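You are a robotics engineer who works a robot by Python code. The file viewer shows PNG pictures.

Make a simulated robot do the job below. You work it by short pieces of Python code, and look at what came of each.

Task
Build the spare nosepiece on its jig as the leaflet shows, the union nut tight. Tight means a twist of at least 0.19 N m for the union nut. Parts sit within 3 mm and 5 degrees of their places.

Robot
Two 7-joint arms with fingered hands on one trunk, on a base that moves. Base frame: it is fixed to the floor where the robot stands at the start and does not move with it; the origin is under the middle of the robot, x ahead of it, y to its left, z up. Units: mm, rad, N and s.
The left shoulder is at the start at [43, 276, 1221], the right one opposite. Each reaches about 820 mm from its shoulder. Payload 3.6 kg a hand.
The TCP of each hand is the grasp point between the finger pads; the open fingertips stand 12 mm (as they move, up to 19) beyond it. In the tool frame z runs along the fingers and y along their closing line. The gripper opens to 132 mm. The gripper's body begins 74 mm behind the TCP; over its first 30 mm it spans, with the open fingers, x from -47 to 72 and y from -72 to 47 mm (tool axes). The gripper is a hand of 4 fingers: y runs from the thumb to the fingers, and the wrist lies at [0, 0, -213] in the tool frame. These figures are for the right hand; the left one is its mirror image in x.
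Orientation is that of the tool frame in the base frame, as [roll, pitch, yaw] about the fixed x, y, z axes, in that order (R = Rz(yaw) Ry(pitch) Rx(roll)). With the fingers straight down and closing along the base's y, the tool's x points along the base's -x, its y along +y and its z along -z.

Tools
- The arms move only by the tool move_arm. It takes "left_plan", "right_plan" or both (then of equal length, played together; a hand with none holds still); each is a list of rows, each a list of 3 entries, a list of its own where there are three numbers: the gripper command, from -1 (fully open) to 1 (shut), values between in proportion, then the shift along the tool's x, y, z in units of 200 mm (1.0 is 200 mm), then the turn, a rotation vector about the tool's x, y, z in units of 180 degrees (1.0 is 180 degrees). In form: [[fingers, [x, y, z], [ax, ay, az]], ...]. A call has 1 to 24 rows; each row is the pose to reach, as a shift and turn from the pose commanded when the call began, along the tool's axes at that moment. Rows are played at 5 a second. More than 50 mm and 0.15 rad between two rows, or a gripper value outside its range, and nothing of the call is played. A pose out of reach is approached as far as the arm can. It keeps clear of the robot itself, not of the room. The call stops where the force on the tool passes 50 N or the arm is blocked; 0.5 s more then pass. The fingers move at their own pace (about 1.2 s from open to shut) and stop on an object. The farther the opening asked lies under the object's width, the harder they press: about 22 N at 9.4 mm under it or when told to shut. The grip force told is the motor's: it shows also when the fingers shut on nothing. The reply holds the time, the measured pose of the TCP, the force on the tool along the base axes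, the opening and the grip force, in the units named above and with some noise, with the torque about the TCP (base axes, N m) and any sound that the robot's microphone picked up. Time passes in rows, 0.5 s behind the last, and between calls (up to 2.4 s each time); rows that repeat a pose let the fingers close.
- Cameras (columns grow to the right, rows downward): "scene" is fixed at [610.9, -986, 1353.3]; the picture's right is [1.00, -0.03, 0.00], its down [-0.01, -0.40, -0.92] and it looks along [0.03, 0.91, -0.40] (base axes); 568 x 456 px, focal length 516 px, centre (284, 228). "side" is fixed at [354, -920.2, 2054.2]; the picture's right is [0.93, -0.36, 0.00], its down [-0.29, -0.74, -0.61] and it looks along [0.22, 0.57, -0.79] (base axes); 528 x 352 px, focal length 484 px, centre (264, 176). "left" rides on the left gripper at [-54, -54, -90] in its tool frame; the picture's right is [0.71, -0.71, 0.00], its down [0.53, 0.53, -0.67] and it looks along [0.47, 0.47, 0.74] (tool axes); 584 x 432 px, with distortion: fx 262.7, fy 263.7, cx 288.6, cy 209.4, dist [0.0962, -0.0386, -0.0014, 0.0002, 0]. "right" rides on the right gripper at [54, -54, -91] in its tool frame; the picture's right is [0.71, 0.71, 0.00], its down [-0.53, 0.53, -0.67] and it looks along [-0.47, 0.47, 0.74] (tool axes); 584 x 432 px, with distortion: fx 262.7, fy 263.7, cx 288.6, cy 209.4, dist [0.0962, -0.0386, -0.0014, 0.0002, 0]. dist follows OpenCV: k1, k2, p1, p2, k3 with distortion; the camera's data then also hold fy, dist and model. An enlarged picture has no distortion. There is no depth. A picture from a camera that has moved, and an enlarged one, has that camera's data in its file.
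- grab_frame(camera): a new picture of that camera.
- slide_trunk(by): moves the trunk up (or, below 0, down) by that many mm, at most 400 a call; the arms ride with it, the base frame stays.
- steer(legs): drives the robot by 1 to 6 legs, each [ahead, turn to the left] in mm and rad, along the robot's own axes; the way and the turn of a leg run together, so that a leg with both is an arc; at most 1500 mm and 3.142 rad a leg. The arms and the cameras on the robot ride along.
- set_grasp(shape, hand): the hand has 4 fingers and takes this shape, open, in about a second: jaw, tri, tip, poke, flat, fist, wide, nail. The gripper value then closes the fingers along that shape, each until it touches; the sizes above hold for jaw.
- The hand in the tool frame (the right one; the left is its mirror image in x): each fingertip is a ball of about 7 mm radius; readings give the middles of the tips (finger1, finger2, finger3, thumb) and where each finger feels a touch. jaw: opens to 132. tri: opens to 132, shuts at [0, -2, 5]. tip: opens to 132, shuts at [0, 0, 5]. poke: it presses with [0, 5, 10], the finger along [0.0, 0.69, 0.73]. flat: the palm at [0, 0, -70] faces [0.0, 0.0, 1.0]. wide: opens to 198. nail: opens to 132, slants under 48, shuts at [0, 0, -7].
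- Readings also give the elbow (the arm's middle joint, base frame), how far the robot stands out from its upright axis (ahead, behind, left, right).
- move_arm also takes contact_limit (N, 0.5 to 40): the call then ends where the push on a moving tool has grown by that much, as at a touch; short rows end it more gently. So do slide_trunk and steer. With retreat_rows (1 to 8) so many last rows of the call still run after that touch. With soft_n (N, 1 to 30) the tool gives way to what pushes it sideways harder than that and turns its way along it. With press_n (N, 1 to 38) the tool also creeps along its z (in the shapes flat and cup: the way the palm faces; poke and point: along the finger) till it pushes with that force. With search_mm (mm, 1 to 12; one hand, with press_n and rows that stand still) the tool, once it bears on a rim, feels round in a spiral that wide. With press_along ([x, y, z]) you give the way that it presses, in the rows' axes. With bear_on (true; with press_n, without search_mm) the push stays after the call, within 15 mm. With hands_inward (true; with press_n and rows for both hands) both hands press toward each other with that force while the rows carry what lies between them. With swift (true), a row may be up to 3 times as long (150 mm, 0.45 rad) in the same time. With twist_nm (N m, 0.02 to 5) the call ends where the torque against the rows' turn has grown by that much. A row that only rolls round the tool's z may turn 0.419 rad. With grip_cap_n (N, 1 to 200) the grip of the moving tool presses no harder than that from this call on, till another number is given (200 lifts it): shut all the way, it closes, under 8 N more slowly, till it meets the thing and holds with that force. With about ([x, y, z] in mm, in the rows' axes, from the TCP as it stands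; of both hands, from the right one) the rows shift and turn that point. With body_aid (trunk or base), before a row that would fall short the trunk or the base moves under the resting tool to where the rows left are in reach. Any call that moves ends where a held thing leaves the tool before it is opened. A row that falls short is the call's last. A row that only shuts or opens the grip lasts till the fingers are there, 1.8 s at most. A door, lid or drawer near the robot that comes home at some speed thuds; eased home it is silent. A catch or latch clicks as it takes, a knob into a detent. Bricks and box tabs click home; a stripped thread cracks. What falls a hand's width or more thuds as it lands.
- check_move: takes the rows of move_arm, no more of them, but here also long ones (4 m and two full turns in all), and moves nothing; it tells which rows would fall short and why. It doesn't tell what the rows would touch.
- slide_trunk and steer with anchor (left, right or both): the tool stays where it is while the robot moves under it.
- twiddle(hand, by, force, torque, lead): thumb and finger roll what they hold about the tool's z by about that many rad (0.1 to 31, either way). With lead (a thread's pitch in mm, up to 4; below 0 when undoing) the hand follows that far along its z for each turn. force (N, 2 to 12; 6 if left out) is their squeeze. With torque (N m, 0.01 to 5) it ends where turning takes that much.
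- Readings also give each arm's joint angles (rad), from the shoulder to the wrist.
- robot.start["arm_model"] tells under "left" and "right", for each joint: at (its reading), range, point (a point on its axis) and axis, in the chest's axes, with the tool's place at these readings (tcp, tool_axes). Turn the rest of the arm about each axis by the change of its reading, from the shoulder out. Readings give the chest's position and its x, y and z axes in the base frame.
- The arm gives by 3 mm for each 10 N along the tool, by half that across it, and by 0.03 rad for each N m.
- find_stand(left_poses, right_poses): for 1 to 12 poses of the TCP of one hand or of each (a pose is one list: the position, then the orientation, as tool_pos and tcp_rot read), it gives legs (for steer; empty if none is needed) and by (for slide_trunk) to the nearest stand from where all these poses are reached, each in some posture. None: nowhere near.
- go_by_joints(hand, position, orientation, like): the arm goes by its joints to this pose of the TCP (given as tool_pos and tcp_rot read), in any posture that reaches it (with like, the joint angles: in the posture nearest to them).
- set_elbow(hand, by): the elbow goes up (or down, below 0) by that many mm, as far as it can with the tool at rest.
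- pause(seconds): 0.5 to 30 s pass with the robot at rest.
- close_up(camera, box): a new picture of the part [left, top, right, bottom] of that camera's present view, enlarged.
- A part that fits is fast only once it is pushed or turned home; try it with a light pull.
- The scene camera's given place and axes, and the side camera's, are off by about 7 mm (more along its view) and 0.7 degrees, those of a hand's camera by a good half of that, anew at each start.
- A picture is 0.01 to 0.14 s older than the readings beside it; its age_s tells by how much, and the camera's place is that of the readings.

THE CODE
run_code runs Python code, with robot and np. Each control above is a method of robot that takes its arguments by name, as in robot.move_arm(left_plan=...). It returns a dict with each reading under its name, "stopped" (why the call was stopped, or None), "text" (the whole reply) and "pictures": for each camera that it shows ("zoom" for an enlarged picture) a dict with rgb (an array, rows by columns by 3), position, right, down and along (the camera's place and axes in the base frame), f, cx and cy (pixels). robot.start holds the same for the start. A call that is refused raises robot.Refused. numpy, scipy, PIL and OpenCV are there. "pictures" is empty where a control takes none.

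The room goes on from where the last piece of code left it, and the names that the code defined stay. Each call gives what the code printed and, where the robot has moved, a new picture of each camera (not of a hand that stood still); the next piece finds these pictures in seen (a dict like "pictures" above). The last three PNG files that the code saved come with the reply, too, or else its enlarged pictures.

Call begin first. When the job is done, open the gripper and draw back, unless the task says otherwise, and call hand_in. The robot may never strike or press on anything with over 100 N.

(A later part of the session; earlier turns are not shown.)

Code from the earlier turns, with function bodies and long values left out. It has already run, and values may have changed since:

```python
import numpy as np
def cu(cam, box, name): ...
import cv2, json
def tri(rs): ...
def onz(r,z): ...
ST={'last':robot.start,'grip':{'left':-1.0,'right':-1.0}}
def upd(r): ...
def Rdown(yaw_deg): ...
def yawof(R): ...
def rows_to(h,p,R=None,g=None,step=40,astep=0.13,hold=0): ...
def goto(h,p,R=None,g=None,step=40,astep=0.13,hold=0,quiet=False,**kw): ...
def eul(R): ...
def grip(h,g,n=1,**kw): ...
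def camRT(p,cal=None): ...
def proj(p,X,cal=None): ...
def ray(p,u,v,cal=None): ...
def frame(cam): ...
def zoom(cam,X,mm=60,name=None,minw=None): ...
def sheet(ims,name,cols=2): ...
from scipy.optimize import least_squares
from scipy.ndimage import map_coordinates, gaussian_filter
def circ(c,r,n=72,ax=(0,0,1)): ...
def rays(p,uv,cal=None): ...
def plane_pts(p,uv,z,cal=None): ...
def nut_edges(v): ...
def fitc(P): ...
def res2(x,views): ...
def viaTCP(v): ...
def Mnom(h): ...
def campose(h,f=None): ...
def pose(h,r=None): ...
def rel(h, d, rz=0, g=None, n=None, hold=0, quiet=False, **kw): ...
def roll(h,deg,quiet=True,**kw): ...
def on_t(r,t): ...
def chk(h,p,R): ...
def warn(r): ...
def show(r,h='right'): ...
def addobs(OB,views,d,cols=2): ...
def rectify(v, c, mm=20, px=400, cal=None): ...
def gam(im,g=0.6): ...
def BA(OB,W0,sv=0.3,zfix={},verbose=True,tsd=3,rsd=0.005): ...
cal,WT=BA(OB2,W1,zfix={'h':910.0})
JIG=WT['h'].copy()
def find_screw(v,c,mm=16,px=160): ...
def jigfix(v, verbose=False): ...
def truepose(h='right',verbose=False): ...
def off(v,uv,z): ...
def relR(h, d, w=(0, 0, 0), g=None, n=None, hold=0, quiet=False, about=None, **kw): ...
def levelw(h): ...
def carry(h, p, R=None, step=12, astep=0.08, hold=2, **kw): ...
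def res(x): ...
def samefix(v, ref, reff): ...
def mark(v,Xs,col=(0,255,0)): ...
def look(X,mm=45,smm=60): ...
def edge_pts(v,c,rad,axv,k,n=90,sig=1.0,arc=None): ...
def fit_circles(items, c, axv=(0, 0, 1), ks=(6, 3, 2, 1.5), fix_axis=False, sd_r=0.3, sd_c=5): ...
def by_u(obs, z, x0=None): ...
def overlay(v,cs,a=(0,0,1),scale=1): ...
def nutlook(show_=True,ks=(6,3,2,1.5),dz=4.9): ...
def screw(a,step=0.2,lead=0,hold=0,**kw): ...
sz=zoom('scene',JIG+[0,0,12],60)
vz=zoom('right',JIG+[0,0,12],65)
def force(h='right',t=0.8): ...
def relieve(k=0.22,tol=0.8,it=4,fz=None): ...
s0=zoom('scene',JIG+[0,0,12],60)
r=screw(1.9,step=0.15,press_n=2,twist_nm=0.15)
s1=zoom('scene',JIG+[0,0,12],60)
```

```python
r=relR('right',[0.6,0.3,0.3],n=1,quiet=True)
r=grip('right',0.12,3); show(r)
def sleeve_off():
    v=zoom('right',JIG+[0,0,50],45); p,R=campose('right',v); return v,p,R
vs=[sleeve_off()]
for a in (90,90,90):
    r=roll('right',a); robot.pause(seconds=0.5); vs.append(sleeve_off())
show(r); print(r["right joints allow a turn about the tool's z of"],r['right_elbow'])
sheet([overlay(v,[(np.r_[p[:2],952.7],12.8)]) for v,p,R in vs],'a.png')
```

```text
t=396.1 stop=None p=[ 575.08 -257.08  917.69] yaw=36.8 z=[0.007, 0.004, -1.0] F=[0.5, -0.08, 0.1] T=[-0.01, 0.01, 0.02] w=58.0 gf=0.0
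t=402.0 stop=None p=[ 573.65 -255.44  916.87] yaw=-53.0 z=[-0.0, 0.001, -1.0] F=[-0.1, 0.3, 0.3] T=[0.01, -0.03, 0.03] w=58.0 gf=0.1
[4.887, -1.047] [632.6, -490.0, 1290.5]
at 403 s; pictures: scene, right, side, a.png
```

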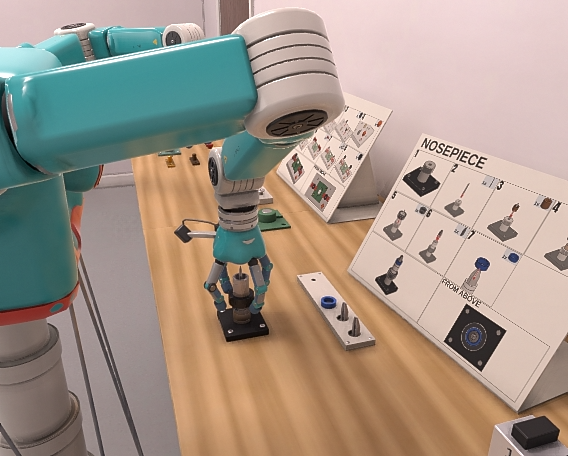

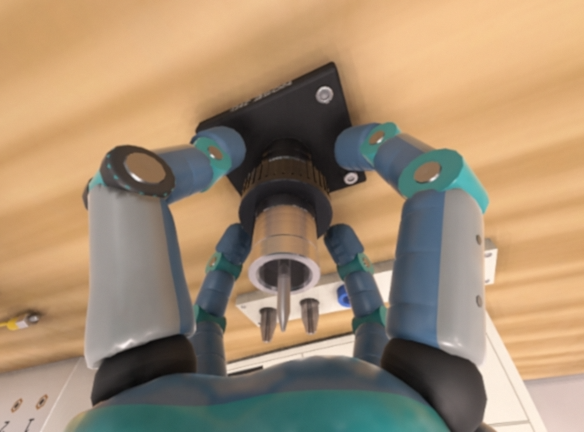

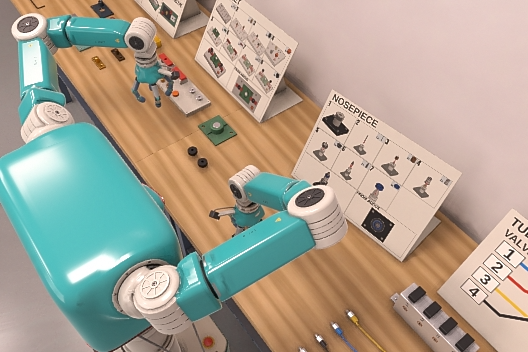

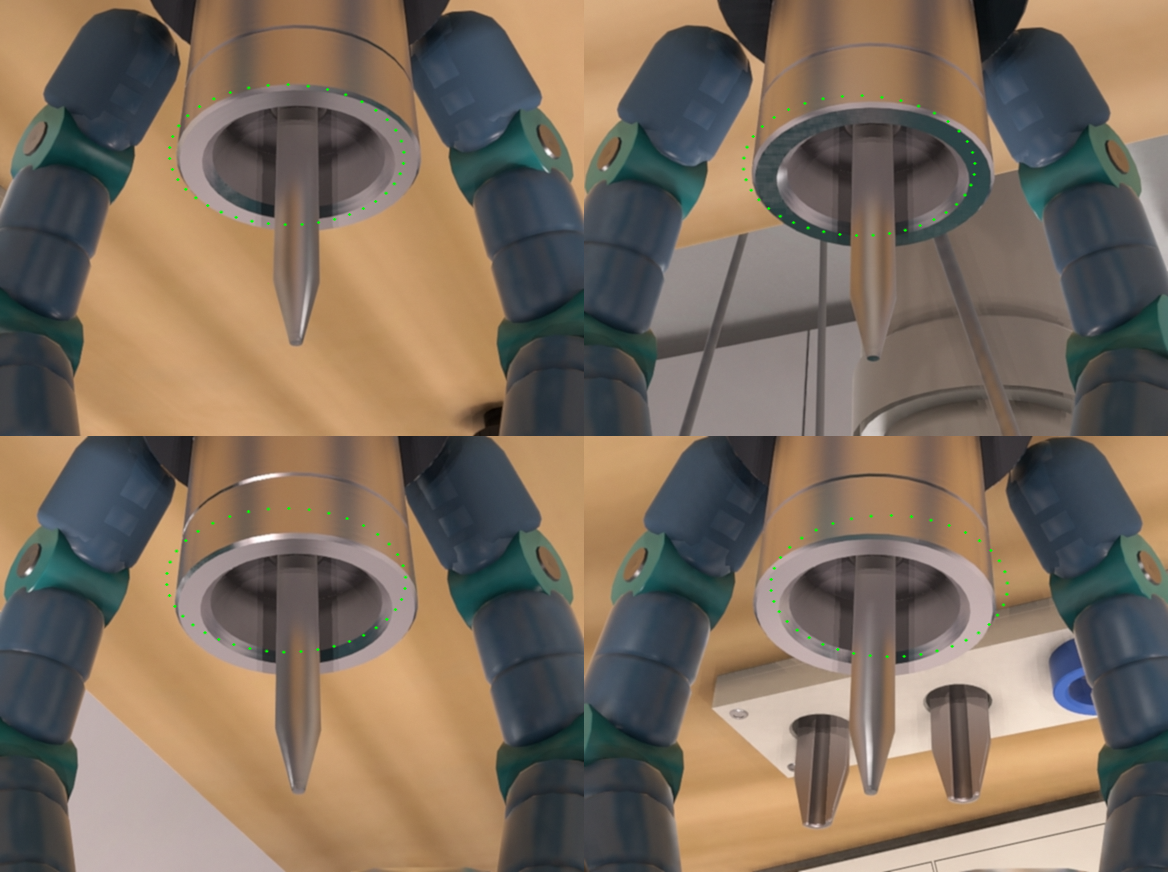

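```python
def by_box(v,l,r_,t,b,rad,c0,sd=(3,3,3)):
    def res(c):
        uv=proj(v,circ(c,rad,180)); out=[]
        for val,m in zip((l,r_,t,b),(uv[:,0].min(),uv[:,0].max(),uv[:,1].min(),uv[:,1].max())):
            if val is not None: out.append(m-val)
        return np.r_[out,(c-c0)/np.array(sd)]
    return least_squares(res,c0).x
for (v,p,R),bx in zip(vs,[(178,420,85,229),(169,409,103,246),(177,417,98,237),(171,410,99,236)]):
    c=by_box(v,*bx,12.9,np.r_[p[:2],952.7],sd=(3,3,1)); print(c-p,p)
d=c-p
r=relR('right',[d[0],d[1],(d[2]-34.7)],n=1,hold=1)
r=grip('right',1.0,3); show(r); print(r.get('right_touch'))
r=screw(2.35,step=0.15,press_n=2,twist_nm=0.15); print(force())
if not r['stopped']: r=screw(2.35,step=0.15,press_n=2,twist_nm=0.15); print(force())
s1=zoom('scene',JIG+[0,0,12],60); sheet([gam(s0['rgb']),gam(s1['rgb'])],'a.png')
```

```text
[-1.52 -1.2  36.33] [ 575.08 -257.08  917.69]
[ 0.92 -1.64 36.57] [ 573.02 -254.74  918.14]
[ 0.82 -2.64 36.87] [ 574.02 -254.73  917.03]
[ 1.51 -1.81 36.88] [ 573.65 -255.44  916.87]
t=403.1 stop=None p=[ 575.36 -257.99  918.48] yaw=-53.0 z=[-0.0, 0.0, -1.0] F=[-0.8, -0.6, 0.7] T=[0.0, 0.01, 0.03] w=58.0 gf=0.0
t=404.5 stop=None p=[ 573.73 -257.06  918.04] yaw=-53.0 z=[-0.001, 0.001, -1.0] F=[-0.09, 0.21, 0.07] T=[0.0, 0.02, 0.05] w=38.0 gf=18.1
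[[21.1, -0.7, 4.9], [-0.9, 21.0, 5.3], [-20.1, -0.8, 4.1], [1.1, -20.5, 5.1]]
t=408.2 stop=None p=[ 574.74 -257.05  915.85] yaw=172.6 z=[-0.002, 0.002, -1.0] F=[-2.1, 1.3, 3.0] T=[0.01, 0.01, 0.05] w=38.3 gf=17.9
   allow [2.443, -3.491] elbow [633.2, -502.4, 1276.7] z read 915.8
(array([-1.92,  1.51,  1.63]), array([-0.01,  0.01,  0.03]))
t=412.6 stop=None p=[ 575.42 -256.89  916.41] yaw=37.7 z=[-0.003, 0.004, -1.0] F=[-1.4, 2.4, 1.4] T=[-0.01, 0.0, 0.06] w=38.6 gf=18.1
   allow [0.175, -5.76] elbow [642.0, -511.6, 1262.3] z read 916.4
(array([-0.23,  2.39,  1.61]), array([-0.03,  0.02, -0.01]))
at 413 s; pictures: scene, right, side, a.png
```

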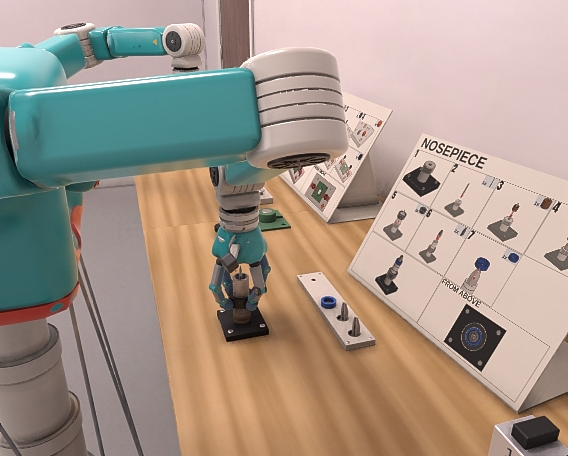

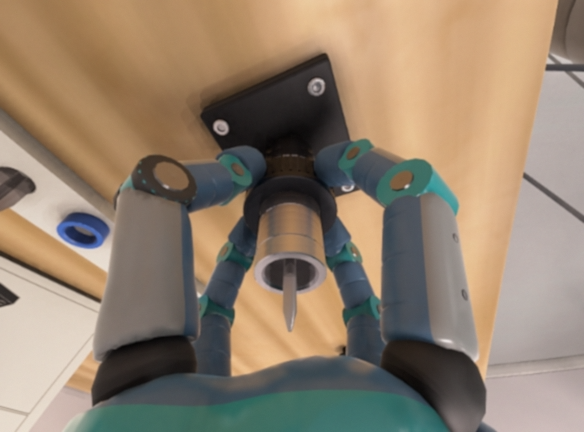

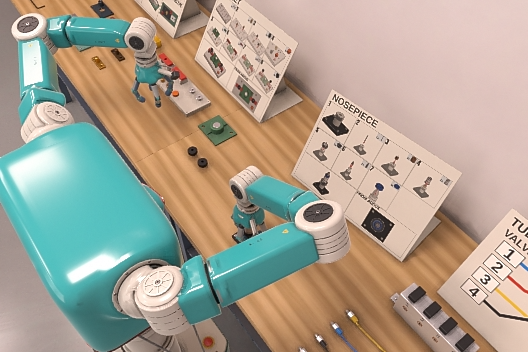

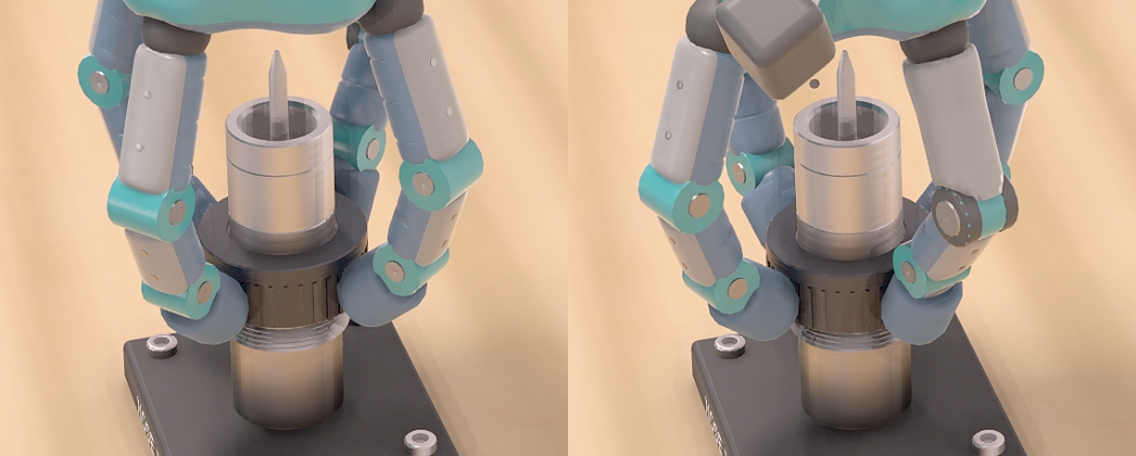

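```python
def rewind(deg=270,elbow=False):
    r=relR('right',[0,0,0.3],n=1,quiet=True)
    r=grip('right',0.12,2)
    r=roll('right',deg/2)
    if elbow: r=upd(robot.set_elbow(hand='right',by=50))
    r=roll('right',deg/2)
    r=upd(robot.pause(seconds=0.5))
    return r
def stroke(total=4.7,tw=0.15):
    r=grip('right',1.0,3); print(' grip',r['right_grip_width'],r['right_grasp_force'],r.get('right_touch'))
    for k in range(2):
        r=screw(total/2,step=0.15,press_n=2,twist_nm=tw)
        if r['stopped'] or 'out of reach' in r['text']: return False,r
    return True,r
ims=[]
for i in range(2):
    r=rewind(); show(r)
    ok,r=stroke(); print(force())
    ims.append(gam(zoom('scene',JIG+[0,0,12],60)['rgb']))
    if not ok: break
sheet(ims,'a.png')
```

```text
t=419.8 stop=None p=[ 575.68 -257.52  916.97] yaw=-52.1 z=[0.004, 0.001, -1.0] F=[-0.33, -0.25, -0.04] T=[0.03, -0.01, 0.0] w=58.4 gf=0.0
 grip 38.8 17.3 [[21.4, 1.4, 4.3], [-1.6, 21.1, 5.0], [-20.0, -0.7, 4.4], [0.8, -20.0, 3.6]]
t=425.4 stop=None p=[ 573.37 -256.61  914.63] yaw=173.3 z=[0.001, 0.007, -1.0] F=[-2.3, 1.4, 3.6] T=[-0.01, 0.01, 0.05] w=38.7 gf=17.7
   allow [2.443, -3.491] elbow [636.5, -511.7, 1256.1] z read 914.7
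t=429.1 stop=None p=[ 575.58 -256.38  913.3 ] yaw=38.5 z=[0.006, 0.002, -1.0] F=[0.3, 2.9, 2.2] T=[-0.01, -0.02, 0.03] w=38.6 gf=18.2
   allow [0.175, -5.76] elbow [639.9, -520.9, 1225.3] z read 914.3
(array([0.31, 2.38, 1.45]), array([-0.04,  0.02,  0.04]))
t=436.5 stop=None p=[ 573.75 -258.25  915.01] yaw=-51.6 z=[-0.001, 0.003, -1.0] F=[-0.32, -0.2, 0.1] T=[0.01, 0.0, 0.02] w=58.3 gf=0.0
 grip 35.8 18.3 [[21.6, -0.2, 4.6], [-0.2, 21.7, 4.3], [-19.8, -0.6, 5.6], [0.4, -18.9, 5.2]]
t=441.9 stop=None p=[ 572.11 -255.93  913.01] yaw=173.8 z=[0.004, 0.009, -1.0] F=[-0.5, 3.0, 1.9] T=[0.03, 0.01, 0.03] w=35.7 gf=18.1
   allow [2.618, -3.491] elbow [640.1, -522.8, 1232.0] z read 913.0
t=445.6 stop=None p=[ 575.21 -257.93  912.74] yaw=39.0 z=[0.007, 0.005, -1.0] F=[1.8, 1.5, 2.4] T=[0.02, 0.02, 0.04] w=35.7 gf=17.9
   allow [0.175, -5.76] elbow [638.8, -533.3, 1188.4] z read 911.6
(array([2.46, 1.87, 1.85]), array([-0.03, -0.03,  0.04]))
at 446 s; pictures: scene, right, side, a.png
```

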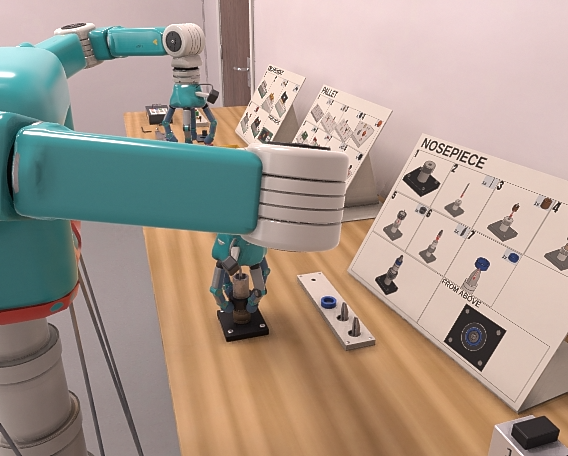

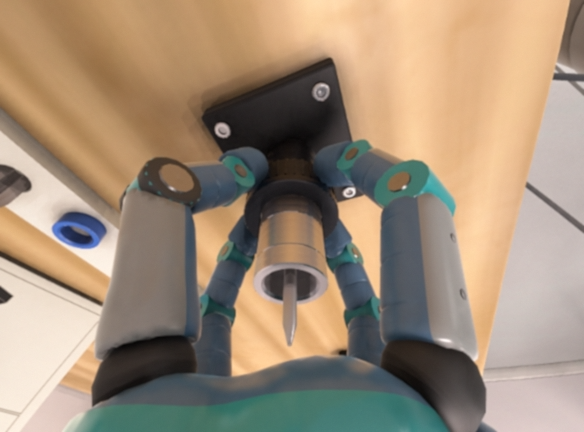

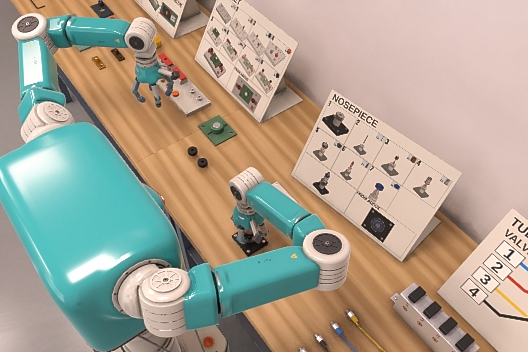

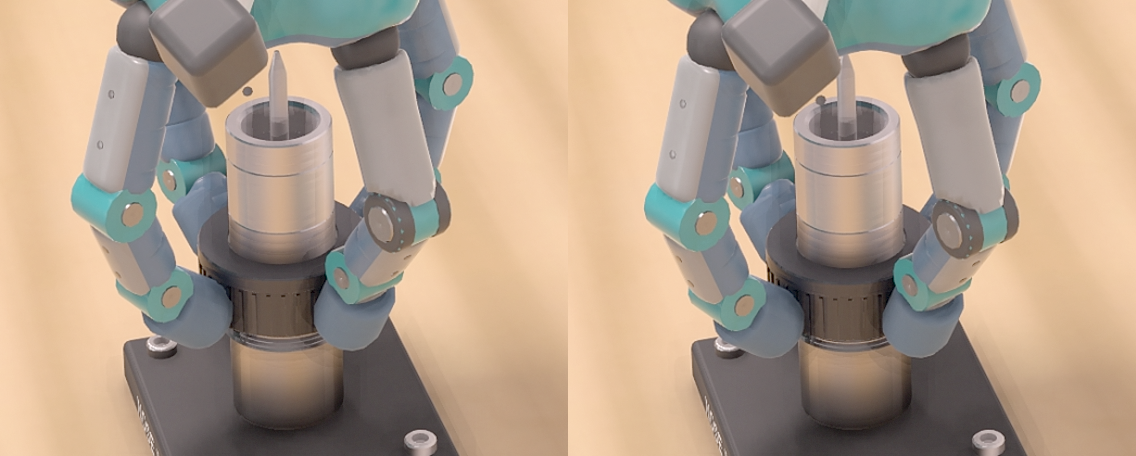

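```python
def rewind(deg=270,up=1.2,elbow=0):
    r=relR('right',[0,0,0.3],n=1,quiet=True)
    r=grip('right',0.12,2)
    r=relR('right',[0,0,up],levelw('right')*0.6,n=1,quiet=True)
    r=roll('right',deg/2)
    if elbow: r=upd(robot.set_elbow(hand='right',by=elbow))
    r=roll('right',deg/2)
    r=upd(robot.pause(seconds=0.5))
    return r
r=rewind(270,2.5,110); show(r); print(r['right_elbow'],r["right joints allow a turn about the tool's z of"] if "right joints allow a turn about the tool's z of" in r else r['right_joint angles'])
v,p,R=sleeve_off(); sheet([overlay(v,[(np.r_[p[:2],952.7],12.8)]),gam(zoom('scene',JIG+[0,0,12],60)['rgb'])],'a.png')
```

```text
t=454.9 stop=None p=[ 574.24 -258.27  914.04] yaw=-50.9 z=[-0.002, 0.0, -1.0] F=[-0.15, -0.18, -0.13] T=[-0.03, -0.01, -0.03] w=58.0 gf=0.0
[626.3, -480.4, 1306.0] [1.817, 0.604, -1.955, 1.998, -1.513, 0.897, -1.895]
at 455 s; pictures: scene, right, side, a.png
```

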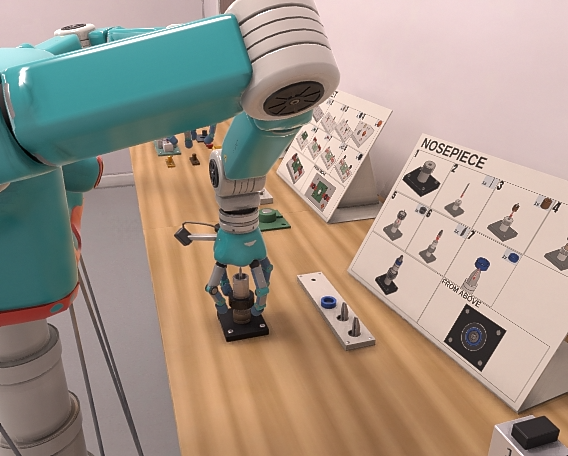

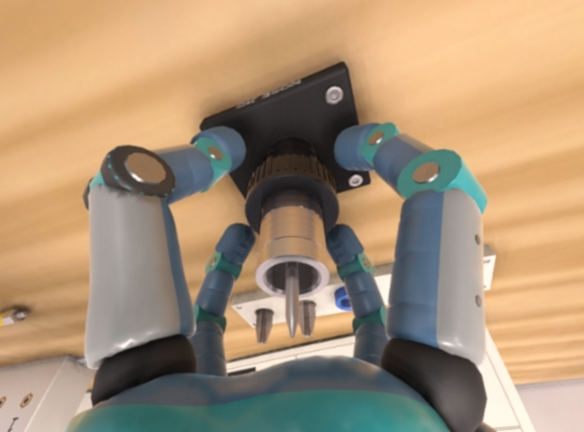

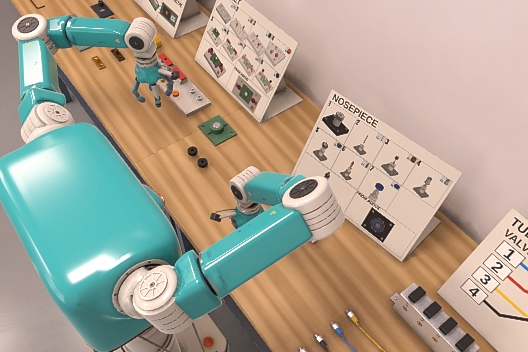

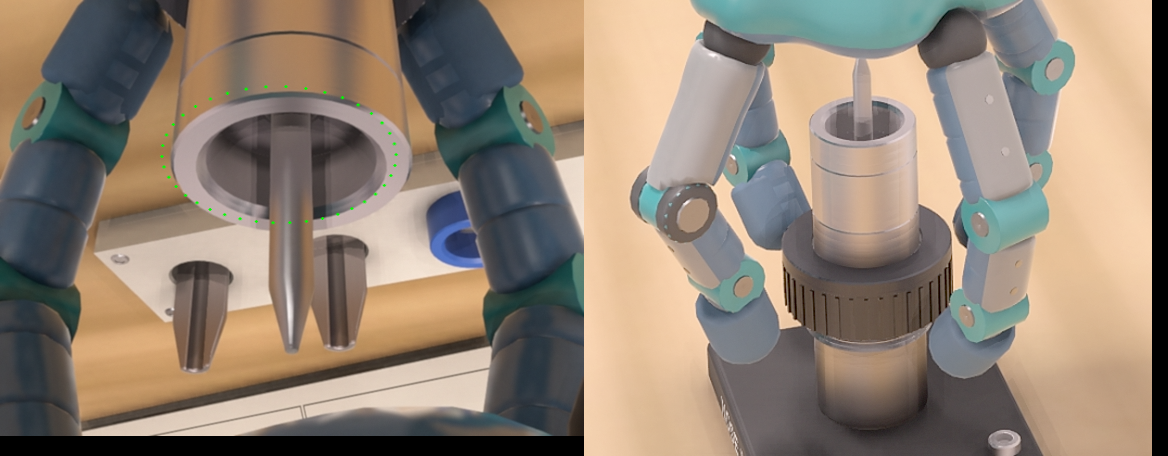

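```python
r=relR('right',[0.2,1.2,0.3],n=1,quiet=True)
def stroke(total=4.7,tw=0.13,step=0.07,cap=9):
    r=grip('right',1.0,3,grip_cap_n=cap); print(' grip',r['right_grip_width'],r['right_grasp_force'])
    n=int(np.ceil(total/(step*23)))
    for k in range(n):
        r=screw(total/n,step=step,press_n=1.5,twist_nm=tw)
        if r['stopped'] or 'out of reach' in r['text']: return False,r
    return True,r
ims=[]
ok,r=stroke(); print(force()); ims.append(gam(zoom('scene',JIG+[0,0,12],60)['rgb']))
if ok:
    r=rewind(270,0.8,30); ok,r=stroke(); print(force()); ims.append(gam(zoom('scene',JIG+[0,0,12],60)['rgb']))
sheet(ims,'a.png')
```

```text
grip 36.8 9.0
t=462.4 stop=None p=[ 575.11 -255.89  914.08] yaw=-140.6 z=[-0.004, 0.002, -1.0] F=[-0.1, -0.7, 2.8] T=[0.01, 0.02, 0.03] w=37.3 gf=9.1
   allow [3.316, -2.618] elbow [626.7, -477.1, 1304.4] z read 910.9
t=465.7 stop=stopped in row 14 (right hand): the torque grew by the amount asked; the commanded pose is now the measured one p=[ 574.59 -256.9   913.93] yaw=171.3 z=[-0.002, 0.003, -1.0] F=[1.4, -1.5, 2.2] T=[-0.01, -0.03, -0.02] w=36.8 gf=8.9
   allow [2.967, -3.491] elbow [625.6, -480.4, 1306.3] z read 910.7
(array([ 1.23, -1.3 ,  2.44]), array([0.01, 0.03, 0.  ]))
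at 466 s; pictures: scene, right, side, a.png
```

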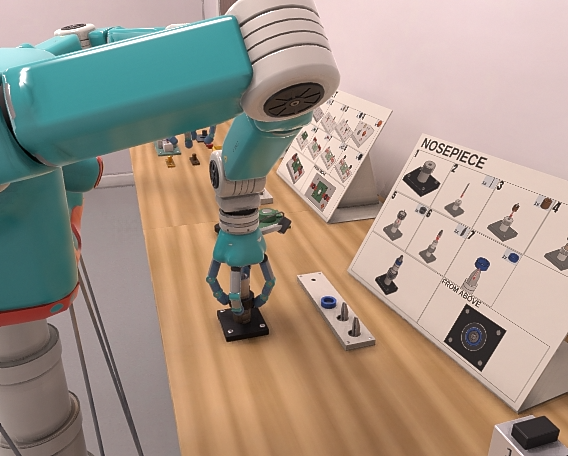

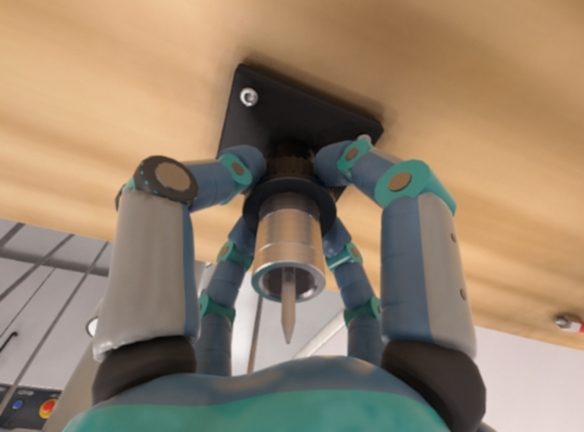

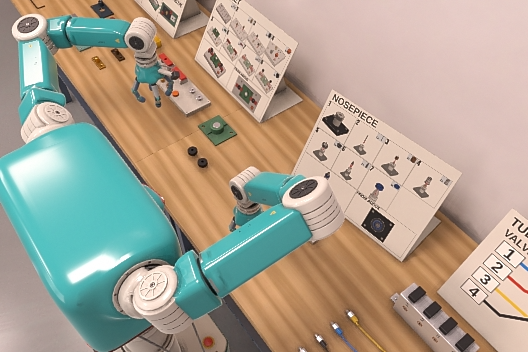

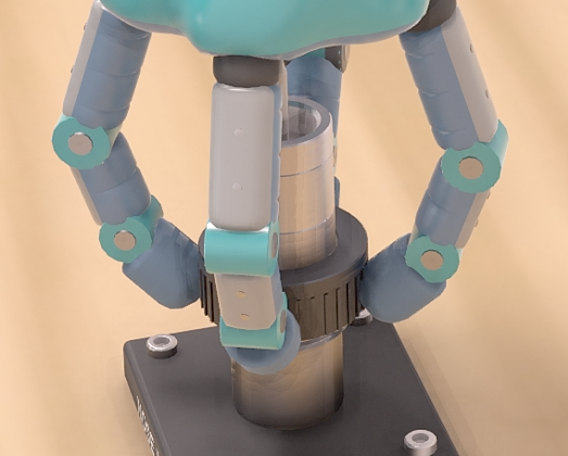

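```python
def torque(n=5):
    Ts=[];Fs=[]
    for i in range(n):
        r=upd(robot.pause(seconds=0.5)); Ts.append(r['right_torque']); Fs.append(r['right_mean force']); warn(r)
    return np.mean(Ts,0),np.mean(Fs,0)
def tick(a):
    r=upd(robot.move_arm(right_plan=[[float(ST['grip']['right']),[0,0,0],[0,0,a*(i+1)/2/np.pi]] for i in range(2)])); warn(r); return r
log=[]
for i in range(12):
    tick(0.02); T,F=torque(3); y=yawof(pose('right')[1]); log.append((y,T[2])); print(i,round(y,1),np.round(T,3).tolist(),F)
    if T[2]>0.17: break
sA=zoom('scene',JIG+[0,0,12],60); sheet([gam(sA['rgb'])],'a.png')
```

```text
0 170.1 [0.017, -0.027, 0.107] [ 1.29 -0.99 -0.22]
1 169.2 [-0.01, -0.013, 0.2] [ 1.21 -1.08  2.  ]
at 471 s; pictures: scene, side, a.png
```

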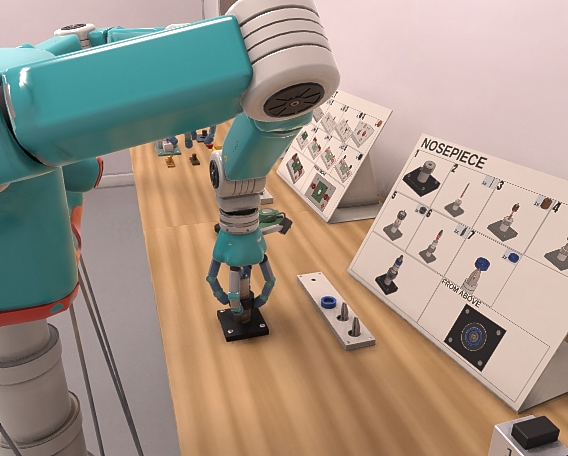

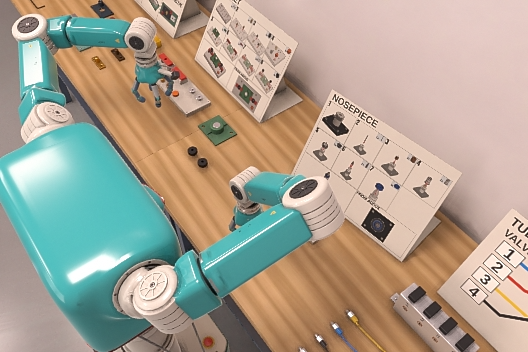

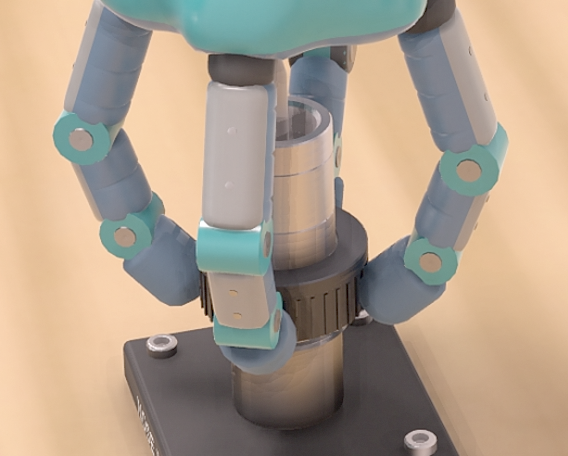

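```python
def ribstrip(v,z,rad=21.4,n=900):
    o=camRT(v)[1]; a0=np.arctan2(o[1]-JIG[1],o[0]-JIG[0]); t=a0+np.radians(np.linspace(-75,75,n))
    rows=[]
    for zz in np.linspace(z-4,z+4,17):
        uv=proj(v,np.c_[JIG[0]+rad*np.cos(t),JIG[1]+rad*np.sin(t),np.full(n,zz)])-0.5
        rows.append(map_coordinates(v['rgb'].astype(float).mean(2),[uv[:,1],uv[:,0]],order=1))
    return np.array(rows)
def ribshift(a,b,lo=5,hi=50):
    A=a.mean(0);B=b.mean(0);A=A-gaussian_filter(A,25);B=B-gaussian_filter(B,25)
    i0=int((75+lo)*6);i1=int((75+hi)*6); ks=np.arange(-30,31)
    c=[(A[i0:i1]*B[i0+k:i1+k]).sum() for k in ks]; return ks[np.argmax(c)]/6
ref=ribstrip(sA,908)
for i in range(6):
    tick(0.01); T,F=torque(6); y=yawof(pose('right')[1]); s_=zoom('scene',JIG+[0,0,12],60)
    print(i,round(y,1),np.round(T,3).tolist(),F,'nut turned deg',ribshift(ref,ribstrip(s_,908)))
    if T[2]>0.27: break
sheet([gam(s_['rgb'])],'a.png')
```

```text
0 168.6 [0.027, -0.012, 0.23] [-0.86  1.53  2.17] nut turned deg -0.3333333333333333
1 168.4 [0.012, -0.017, 0.24] [0.5  0.09 2.44] nut turned deg -0.5
2 167.8 [-0.013, -0.023, 0.232] [ 1.24 -0.73  2.58] nut turned deg -1.0
3 167.2 [-0.015, -0.015, 0.238] [ 1.58 -0.91  2.57] nut turned deg -1.3333333333333333
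4 166.7 [0.0, -0.037, 0.245] [ 1.63 -1.13  2.55] nut turned deg -1.8333333333333333
5 166.1 [0.01, -0.027, 0.262] [ 1.57 -1.11  2.68] nut turned deg -2.1666666666666665
at 495 s; pictures: scene, right, side, a.png
```

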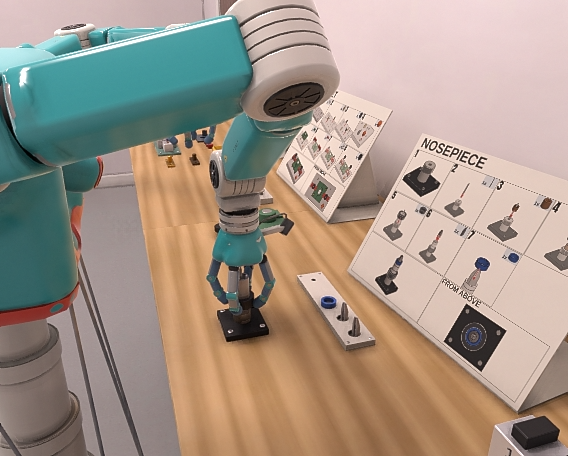

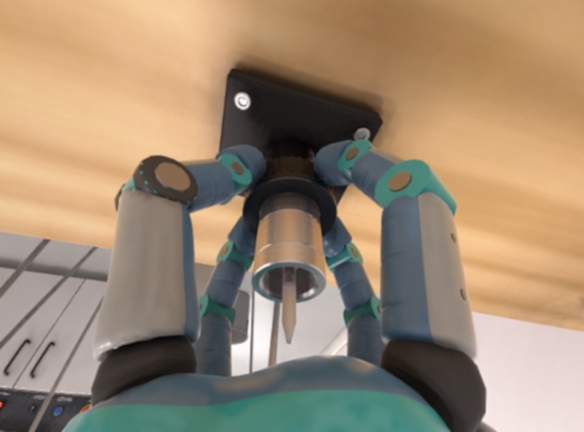

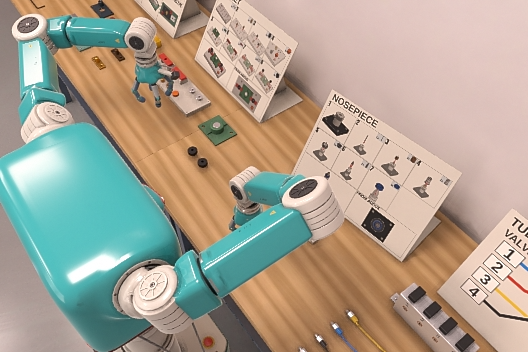

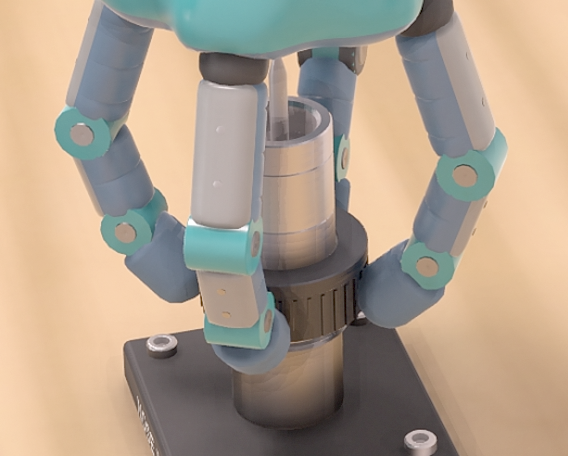

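```python
for i in range(3):
    tick(0.01); T,F=torque(8); y=yawof(pose('right')[1]); s_=zoom('scene',JIG+[0,0,12],60)
    print(i,round(y,1),np.round(T,3).tolist(),F,'nut turned deg',ribshift(ref,ribstrip(s_,908)))
    if T[2]>0.28: break
r=grip('right',0.1,4); show(r)
T,F=torque(8); print('free reading',np.round(T,3).tolist(),F)
s_=zoom('scene',JIG+[0,0,12],60); print('after release',ribshift(ref,ribstrip(s_,908)))
r=relR('right',[0,0,85],n=7,hold=1)
r=carry('right',[JIG[0],JIG[1],1000],Rdown(135),astep=0.14)
vz,sz=look(JIG+[0,0,15],65)
c,a,ims=fit_circles([(vz,21.2,0,(-0.5,1)),(vz,13.6,0,(0,1)),(sz,21.2,0,(-0.5,1)),(sz,13.6,0,(0,1))],JIG+[0,0,9],ks=(8,4,2,1.5),sd_r=0.05)
sheet([gam(ims[0]),gam(ims[1]),gam(sz['rgb'])],'a.png',3)
```

```text
0 165.6 [0.0, -0.019, 0.26] [ 1.5  -1.15  2.68] nut turned deg -2.6666666666666665
1 165.2 [-0.006, -0.008, 0.274] [ 1.52 -1.14  2.56] nut turned deg -3.0
2 164.2 [-0.004, -0.006, 0.276] [-0.34 -1.16  2.77] nut turned deg -3.8333333333333335
t=511.8 stop=None p=[ 575.05 -256.99  911.69] yaw=163.7 z=[-0.004, -0.001, -1.0] F=[0.03, -0.35, 0.79] T=[-0.01, 0.01, 0.03] w=58.4 gf=0.1
free reading [-0.012, 0.001, -0.005] [-0.09 -0.02  0.15]
after release -3.8333333333333335
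t=517.7 stop=None p=[ 573.26 -255.42  997.49] yaw=163.6 z=[-0.003, -0.002, -1.0] F=[-0.3, 0.7, -0.1] T=[0.0, -0.02, -0.03] w=58.4 gf=0.1
t=519.4 stop=None p=[ 575.25 -258.72  999.92] yaw=135.2 z=[0.001, 0.004, -1.0] F=[0.0, -0.29, 0.11] T=[0.0, -0.01, 0.03] w=58.4 gf=0.1
screws 3 rms 0.34 shift [ 0.46  0.16 -0.58]
centre [ 574.12 -256.95  917.9 ] off jig [-0.3  -0.08] tilt deg [0.1  0.45] radii [13.76 20.92] med px 0.25
at 519 s; pictures: scene, right, side, a.png
```

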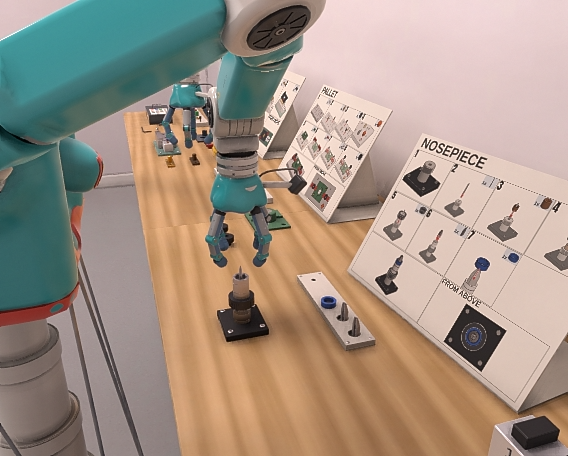

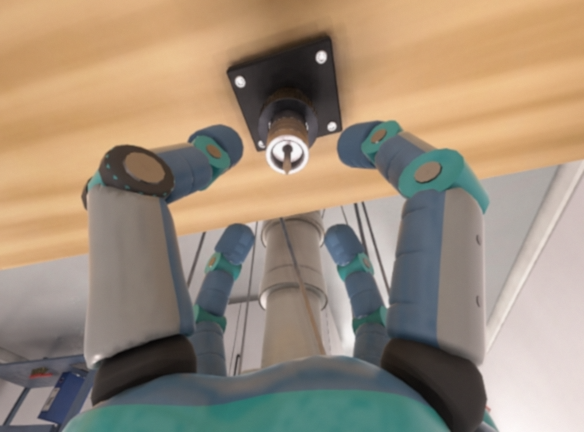

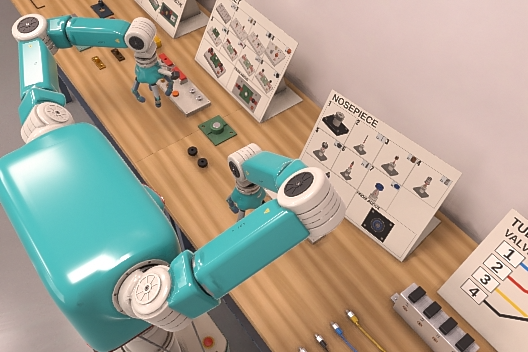

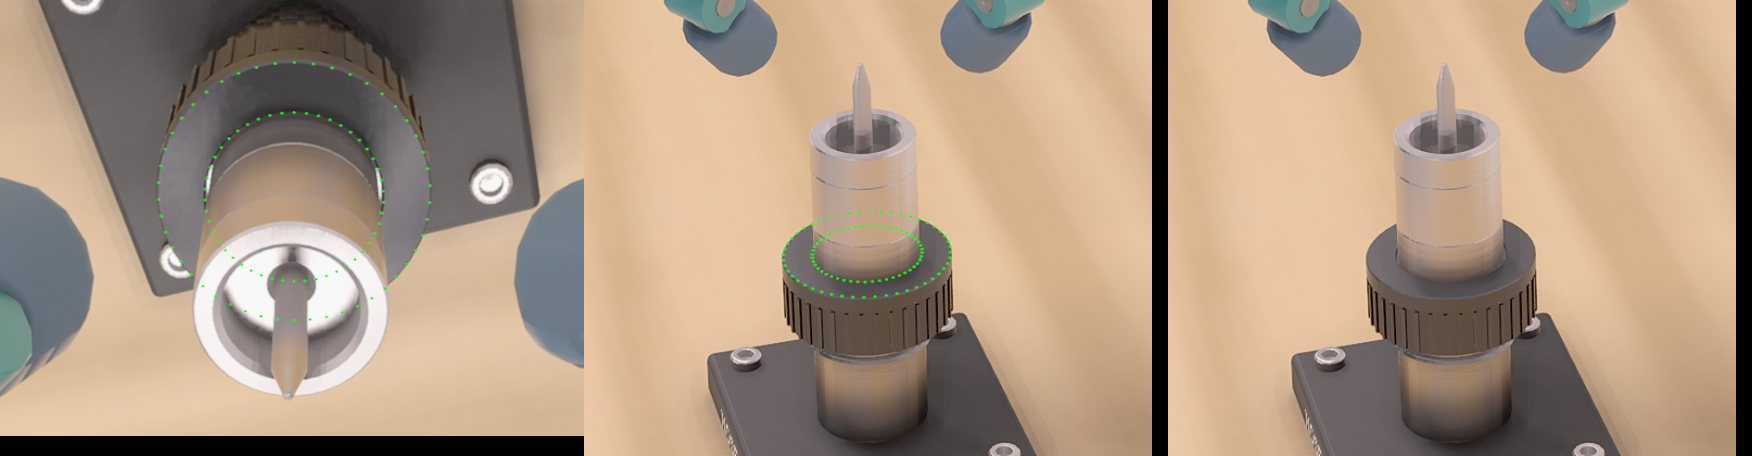

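```python
p=campose('right',vz)[0]
r=relR('right',[JIG[0]-p[0],JIG[1]-p[1],946-p[2]],g=0.35,n=5,hold=2)
r=grip('right',1.0,3,grip_cap_n=10); show(r)
s0=zoom('scene',JIG+[0,0,30],60)
r=relR('right',[0,0,3],n=6,hold=1,contact_limit=4); print(force())
s1=zoom('scene',JIG+[0,0,30],60)
def patchshift(a,b,box):
    l,t,r_,bb=box; A=a['rgb'][t:bb,l:r_].astype(np.float32).mean(2);B=b['rgb'][t:bb,l:r_].astype(np.float32).mean(2)
    return cv2.phaseCorrelate(A,B,cv2.createHanningWindow(A.shape[::-1],cv2.CV_32F))
u=proj(s0,JIG+[0,0,42.7])[0].astype(int); print('sleeve top shift px',patchshift(s0,s1,(u[0]-45,u[1]-30,u[0]+45,u[1]+35)))
r=relR('right',[0,0,-1.5],n=1,quiet=True)
r=grip('right',0.3,3)
r=relR('right',[0,0,70],n=6,hold=0)
sheet([s0,s1],'a.png')
J1=np.array([741.,-260,905]); J2=np.array([753.,-305,905])
r=carry('right',[700,-275,1000],Rdown(135),step=35,hold=0)
r=grip('right',-0.6,1)
VW=[]
for yaw in (135,225,315):
    r=carry('right',[742,-282,960],Rdown(yaw),step=35,astep=0.14,hold=3); VW.append(zoom('right',(J1+J2)/2-[0,0,15],85))
VW.append(zoom('scene',(J1+J2)/2-[0,0,15],60))
sheet(VW,'b.png')
```

```text
t=520.9 stop=None p=[ 574.22 -256.05  945.56] yaw=135.1 z=[0.002, 0.003, -1.0] F=[-0.14, 0.24, -0.2] T=[0.01, 0.01, 0.01] w=42.1 gf=0.1
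t=522.3 stop=None p=[ 574.41 -255.95  945.67] yaw=135.1 z=[0.002, 0.003, -1.0] F=[0.18, 0.04, 0.21] T=[0.02, -0.02, 0.03] w=18.4 gf=10.0
t=523.9 stop=stopped in row 5 (right hand): the force on the tool changed by as much as was asked; the commanded pose now lies on the row's line, as far along as the tool got p=[ 575.77 -255.7   947.62] yaw=135.2 z=[0.002, 0.004, -1.0] F=[0.9, -0.5, -0.2] T=[-0.05, 0.01, -0.02] w=18.8 gf=10.2
(array([ 1.05, -0.04,  0.25]), array([ 0.  , -0.01,  0.  ]))
sleeve top shift px ((-0.5681279390431158, -0.8499779962194509), 0.9645678661487721)
t=529.2 stop=None p=[ 574.29 -255.79 1015.79] yaw=135.2 z=[0.002, 0.003, -1.0] F=[0.5, 0.4, 0.5] T=[0.0, 0.0, -0.03] w=46.5 gf=0.0
t=530.8 stop=None p=[ 700.49 -276.15  997.16] yaw=135.2 z=[-0.001, 0.003, -1.0] F=[0.5, -0.7, 0.5] T=[0.0, 0.04, -0.02] w=46.5 gf=0.1
t=533.2 stop=None p=[ 743.18 -282.43  959.87] yaw=134.8 z=[-0.001, 0.003, -1.0] F=[-0.21, 0.18, -0.23] T=[0.0, 0.02, 0.01] w=105.0 gf=0.2
t=537.3 stop=None p=[ 741.42 -281.26  961.02] yaw=-134.8 z=[-0.002, -0.007, -1.0] F=[0.0, -0.1, 0.11] T=[-0.01, -0.02, -0.02] w=105.0 gf=0.0
t=541.4 stop=None p=[ 741.13 -283.21  960.04] yaw=-45.0 z=[0.003, 0.001, -1.0] F=[-0.04, -0.25, -0.3] T=[0.04, -0.01, -0.03] w=105.0 gf=0.1
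at 541 s; pictures: scene, right, side, a.png, b.png
```

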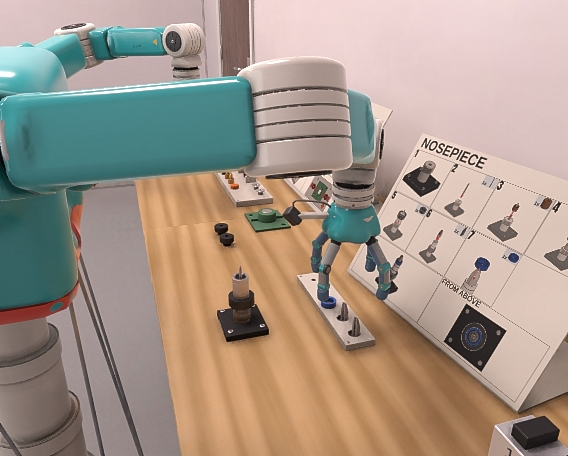

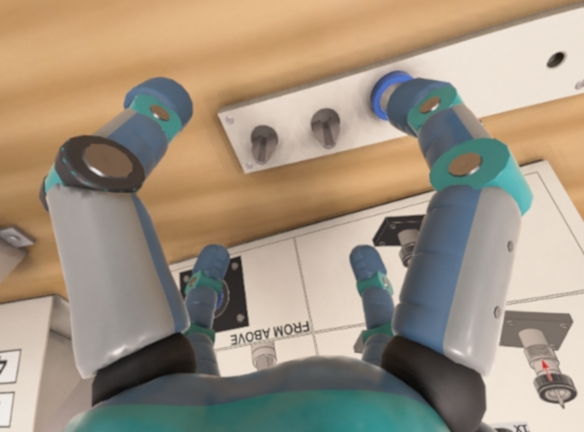

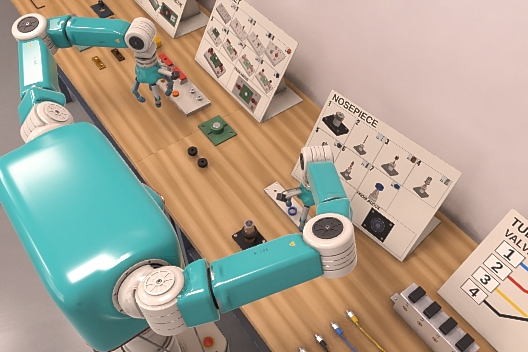

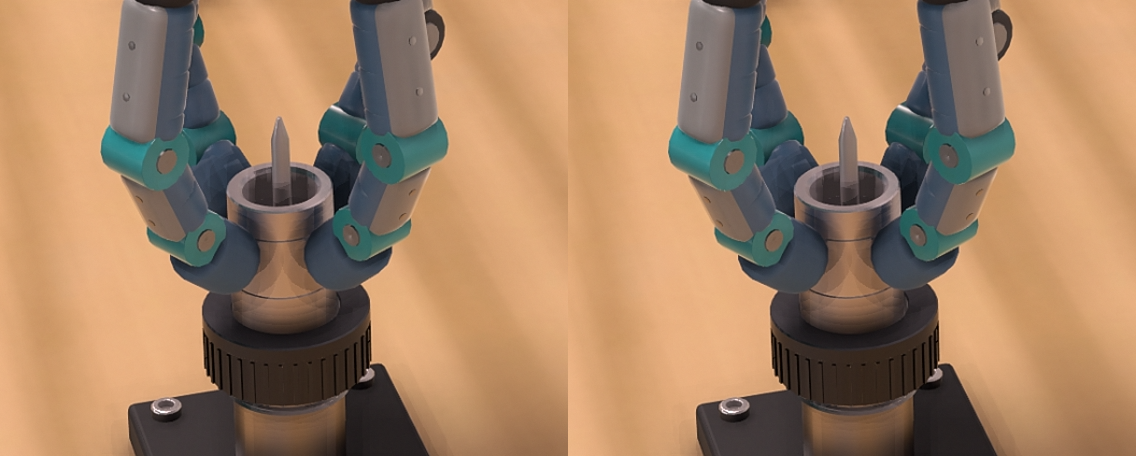

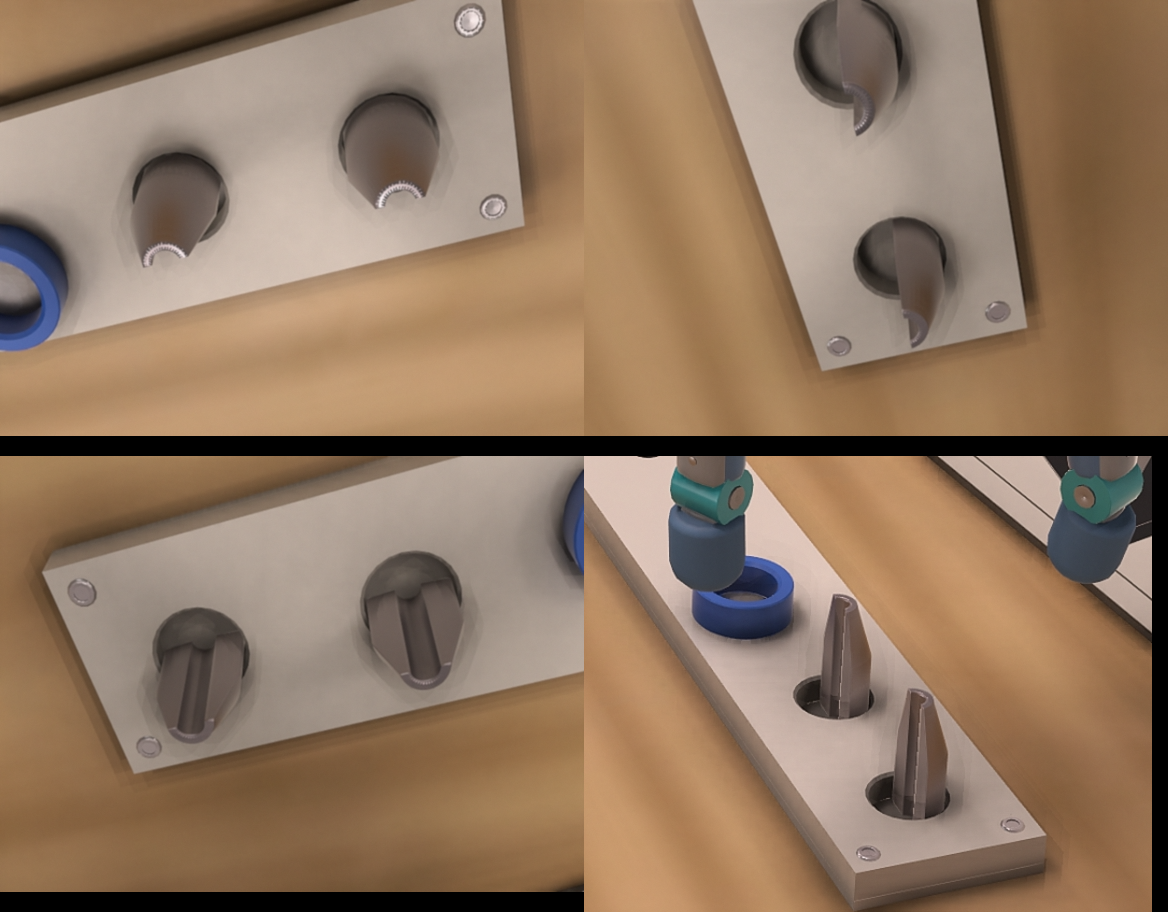

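```python
A=np.array([767.41,-84.61,861.07]);B=np.array([935.94,-469.41,859.29]);C=np.array([900.65,-31.23,1124.14])
ex=(B-A)/np.linalg.norm(B-A); ey=C-A; ey-=ex*(ex@ey); ey/=np.linalg.norm(ey); print(np.linalg.norm(B-A),(C-A)@ey, np.degrees(np.arctan2(ex[1],ex[0])))
def leafrect(v,u0,u1,w0,w1,s=6,cal=np.zeros(6)):
    U,V=np.meshgrid(np.arange(u0,u1,1/s),np.arange(w1,w0,-1/s)); X=A+U.ravel()[:,None]*ex+V.ravel()[:,None]*ey
    uv=proj(v,X,cal).astype(np.float32)-.5
    return cv2.remap(v['rgb'],uv[:,0].reshape(U.shape),uv[:,1].reshape(U.shape),cv2.INTER_CUBIC)
r=carry('right',[690,-270,1020],Rdown(315),step=35,hold=2)
pa=dict(robot.close_up(camera='scene',box=[430,295,520,378])['pictures']['zoom']); pa['cam']='scene'
fa=A+315*ex+48*ey
va=zoom('right',fa+[11,5,0],110)
sheet([leafrect(pa,260,370,-5,100),gam(va['rgb'])],'a.png')
print('plate screws: s2-s1',np.linalg.norm(WT['s1']-WT['s2']),'s2-s3',np.linalg.norm(WT['s3']-WT['s2']),np.degrees(np.arctan2(*(WT['s1']-WT['s2']+WT['s4']-WT['s3'])[1::-1])),np.degrees(np.arctan2(*(WT['s3']-WT['s2']+WT['s4']-WT['s1'])[1::-1])))
```

```text
420.091144039005 299.6603043132702 -66.34813039834162
t=542.7 stop=None p=[ 690.55 -270.82 1019.86] yaw=-45.1 z=[-0.003, 0.002, -1.0] F=[0.15, 0.12, -0.19] T=[0.0, -0.04, -0.01] w=105.0 gf=0.0
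plate screws: s2-s1 52.90910697908072 s2-s3 63.1296772935602 15.278435837720231 105.18956510829068
at 543 s; pictures: scene, right, side, a.png
```

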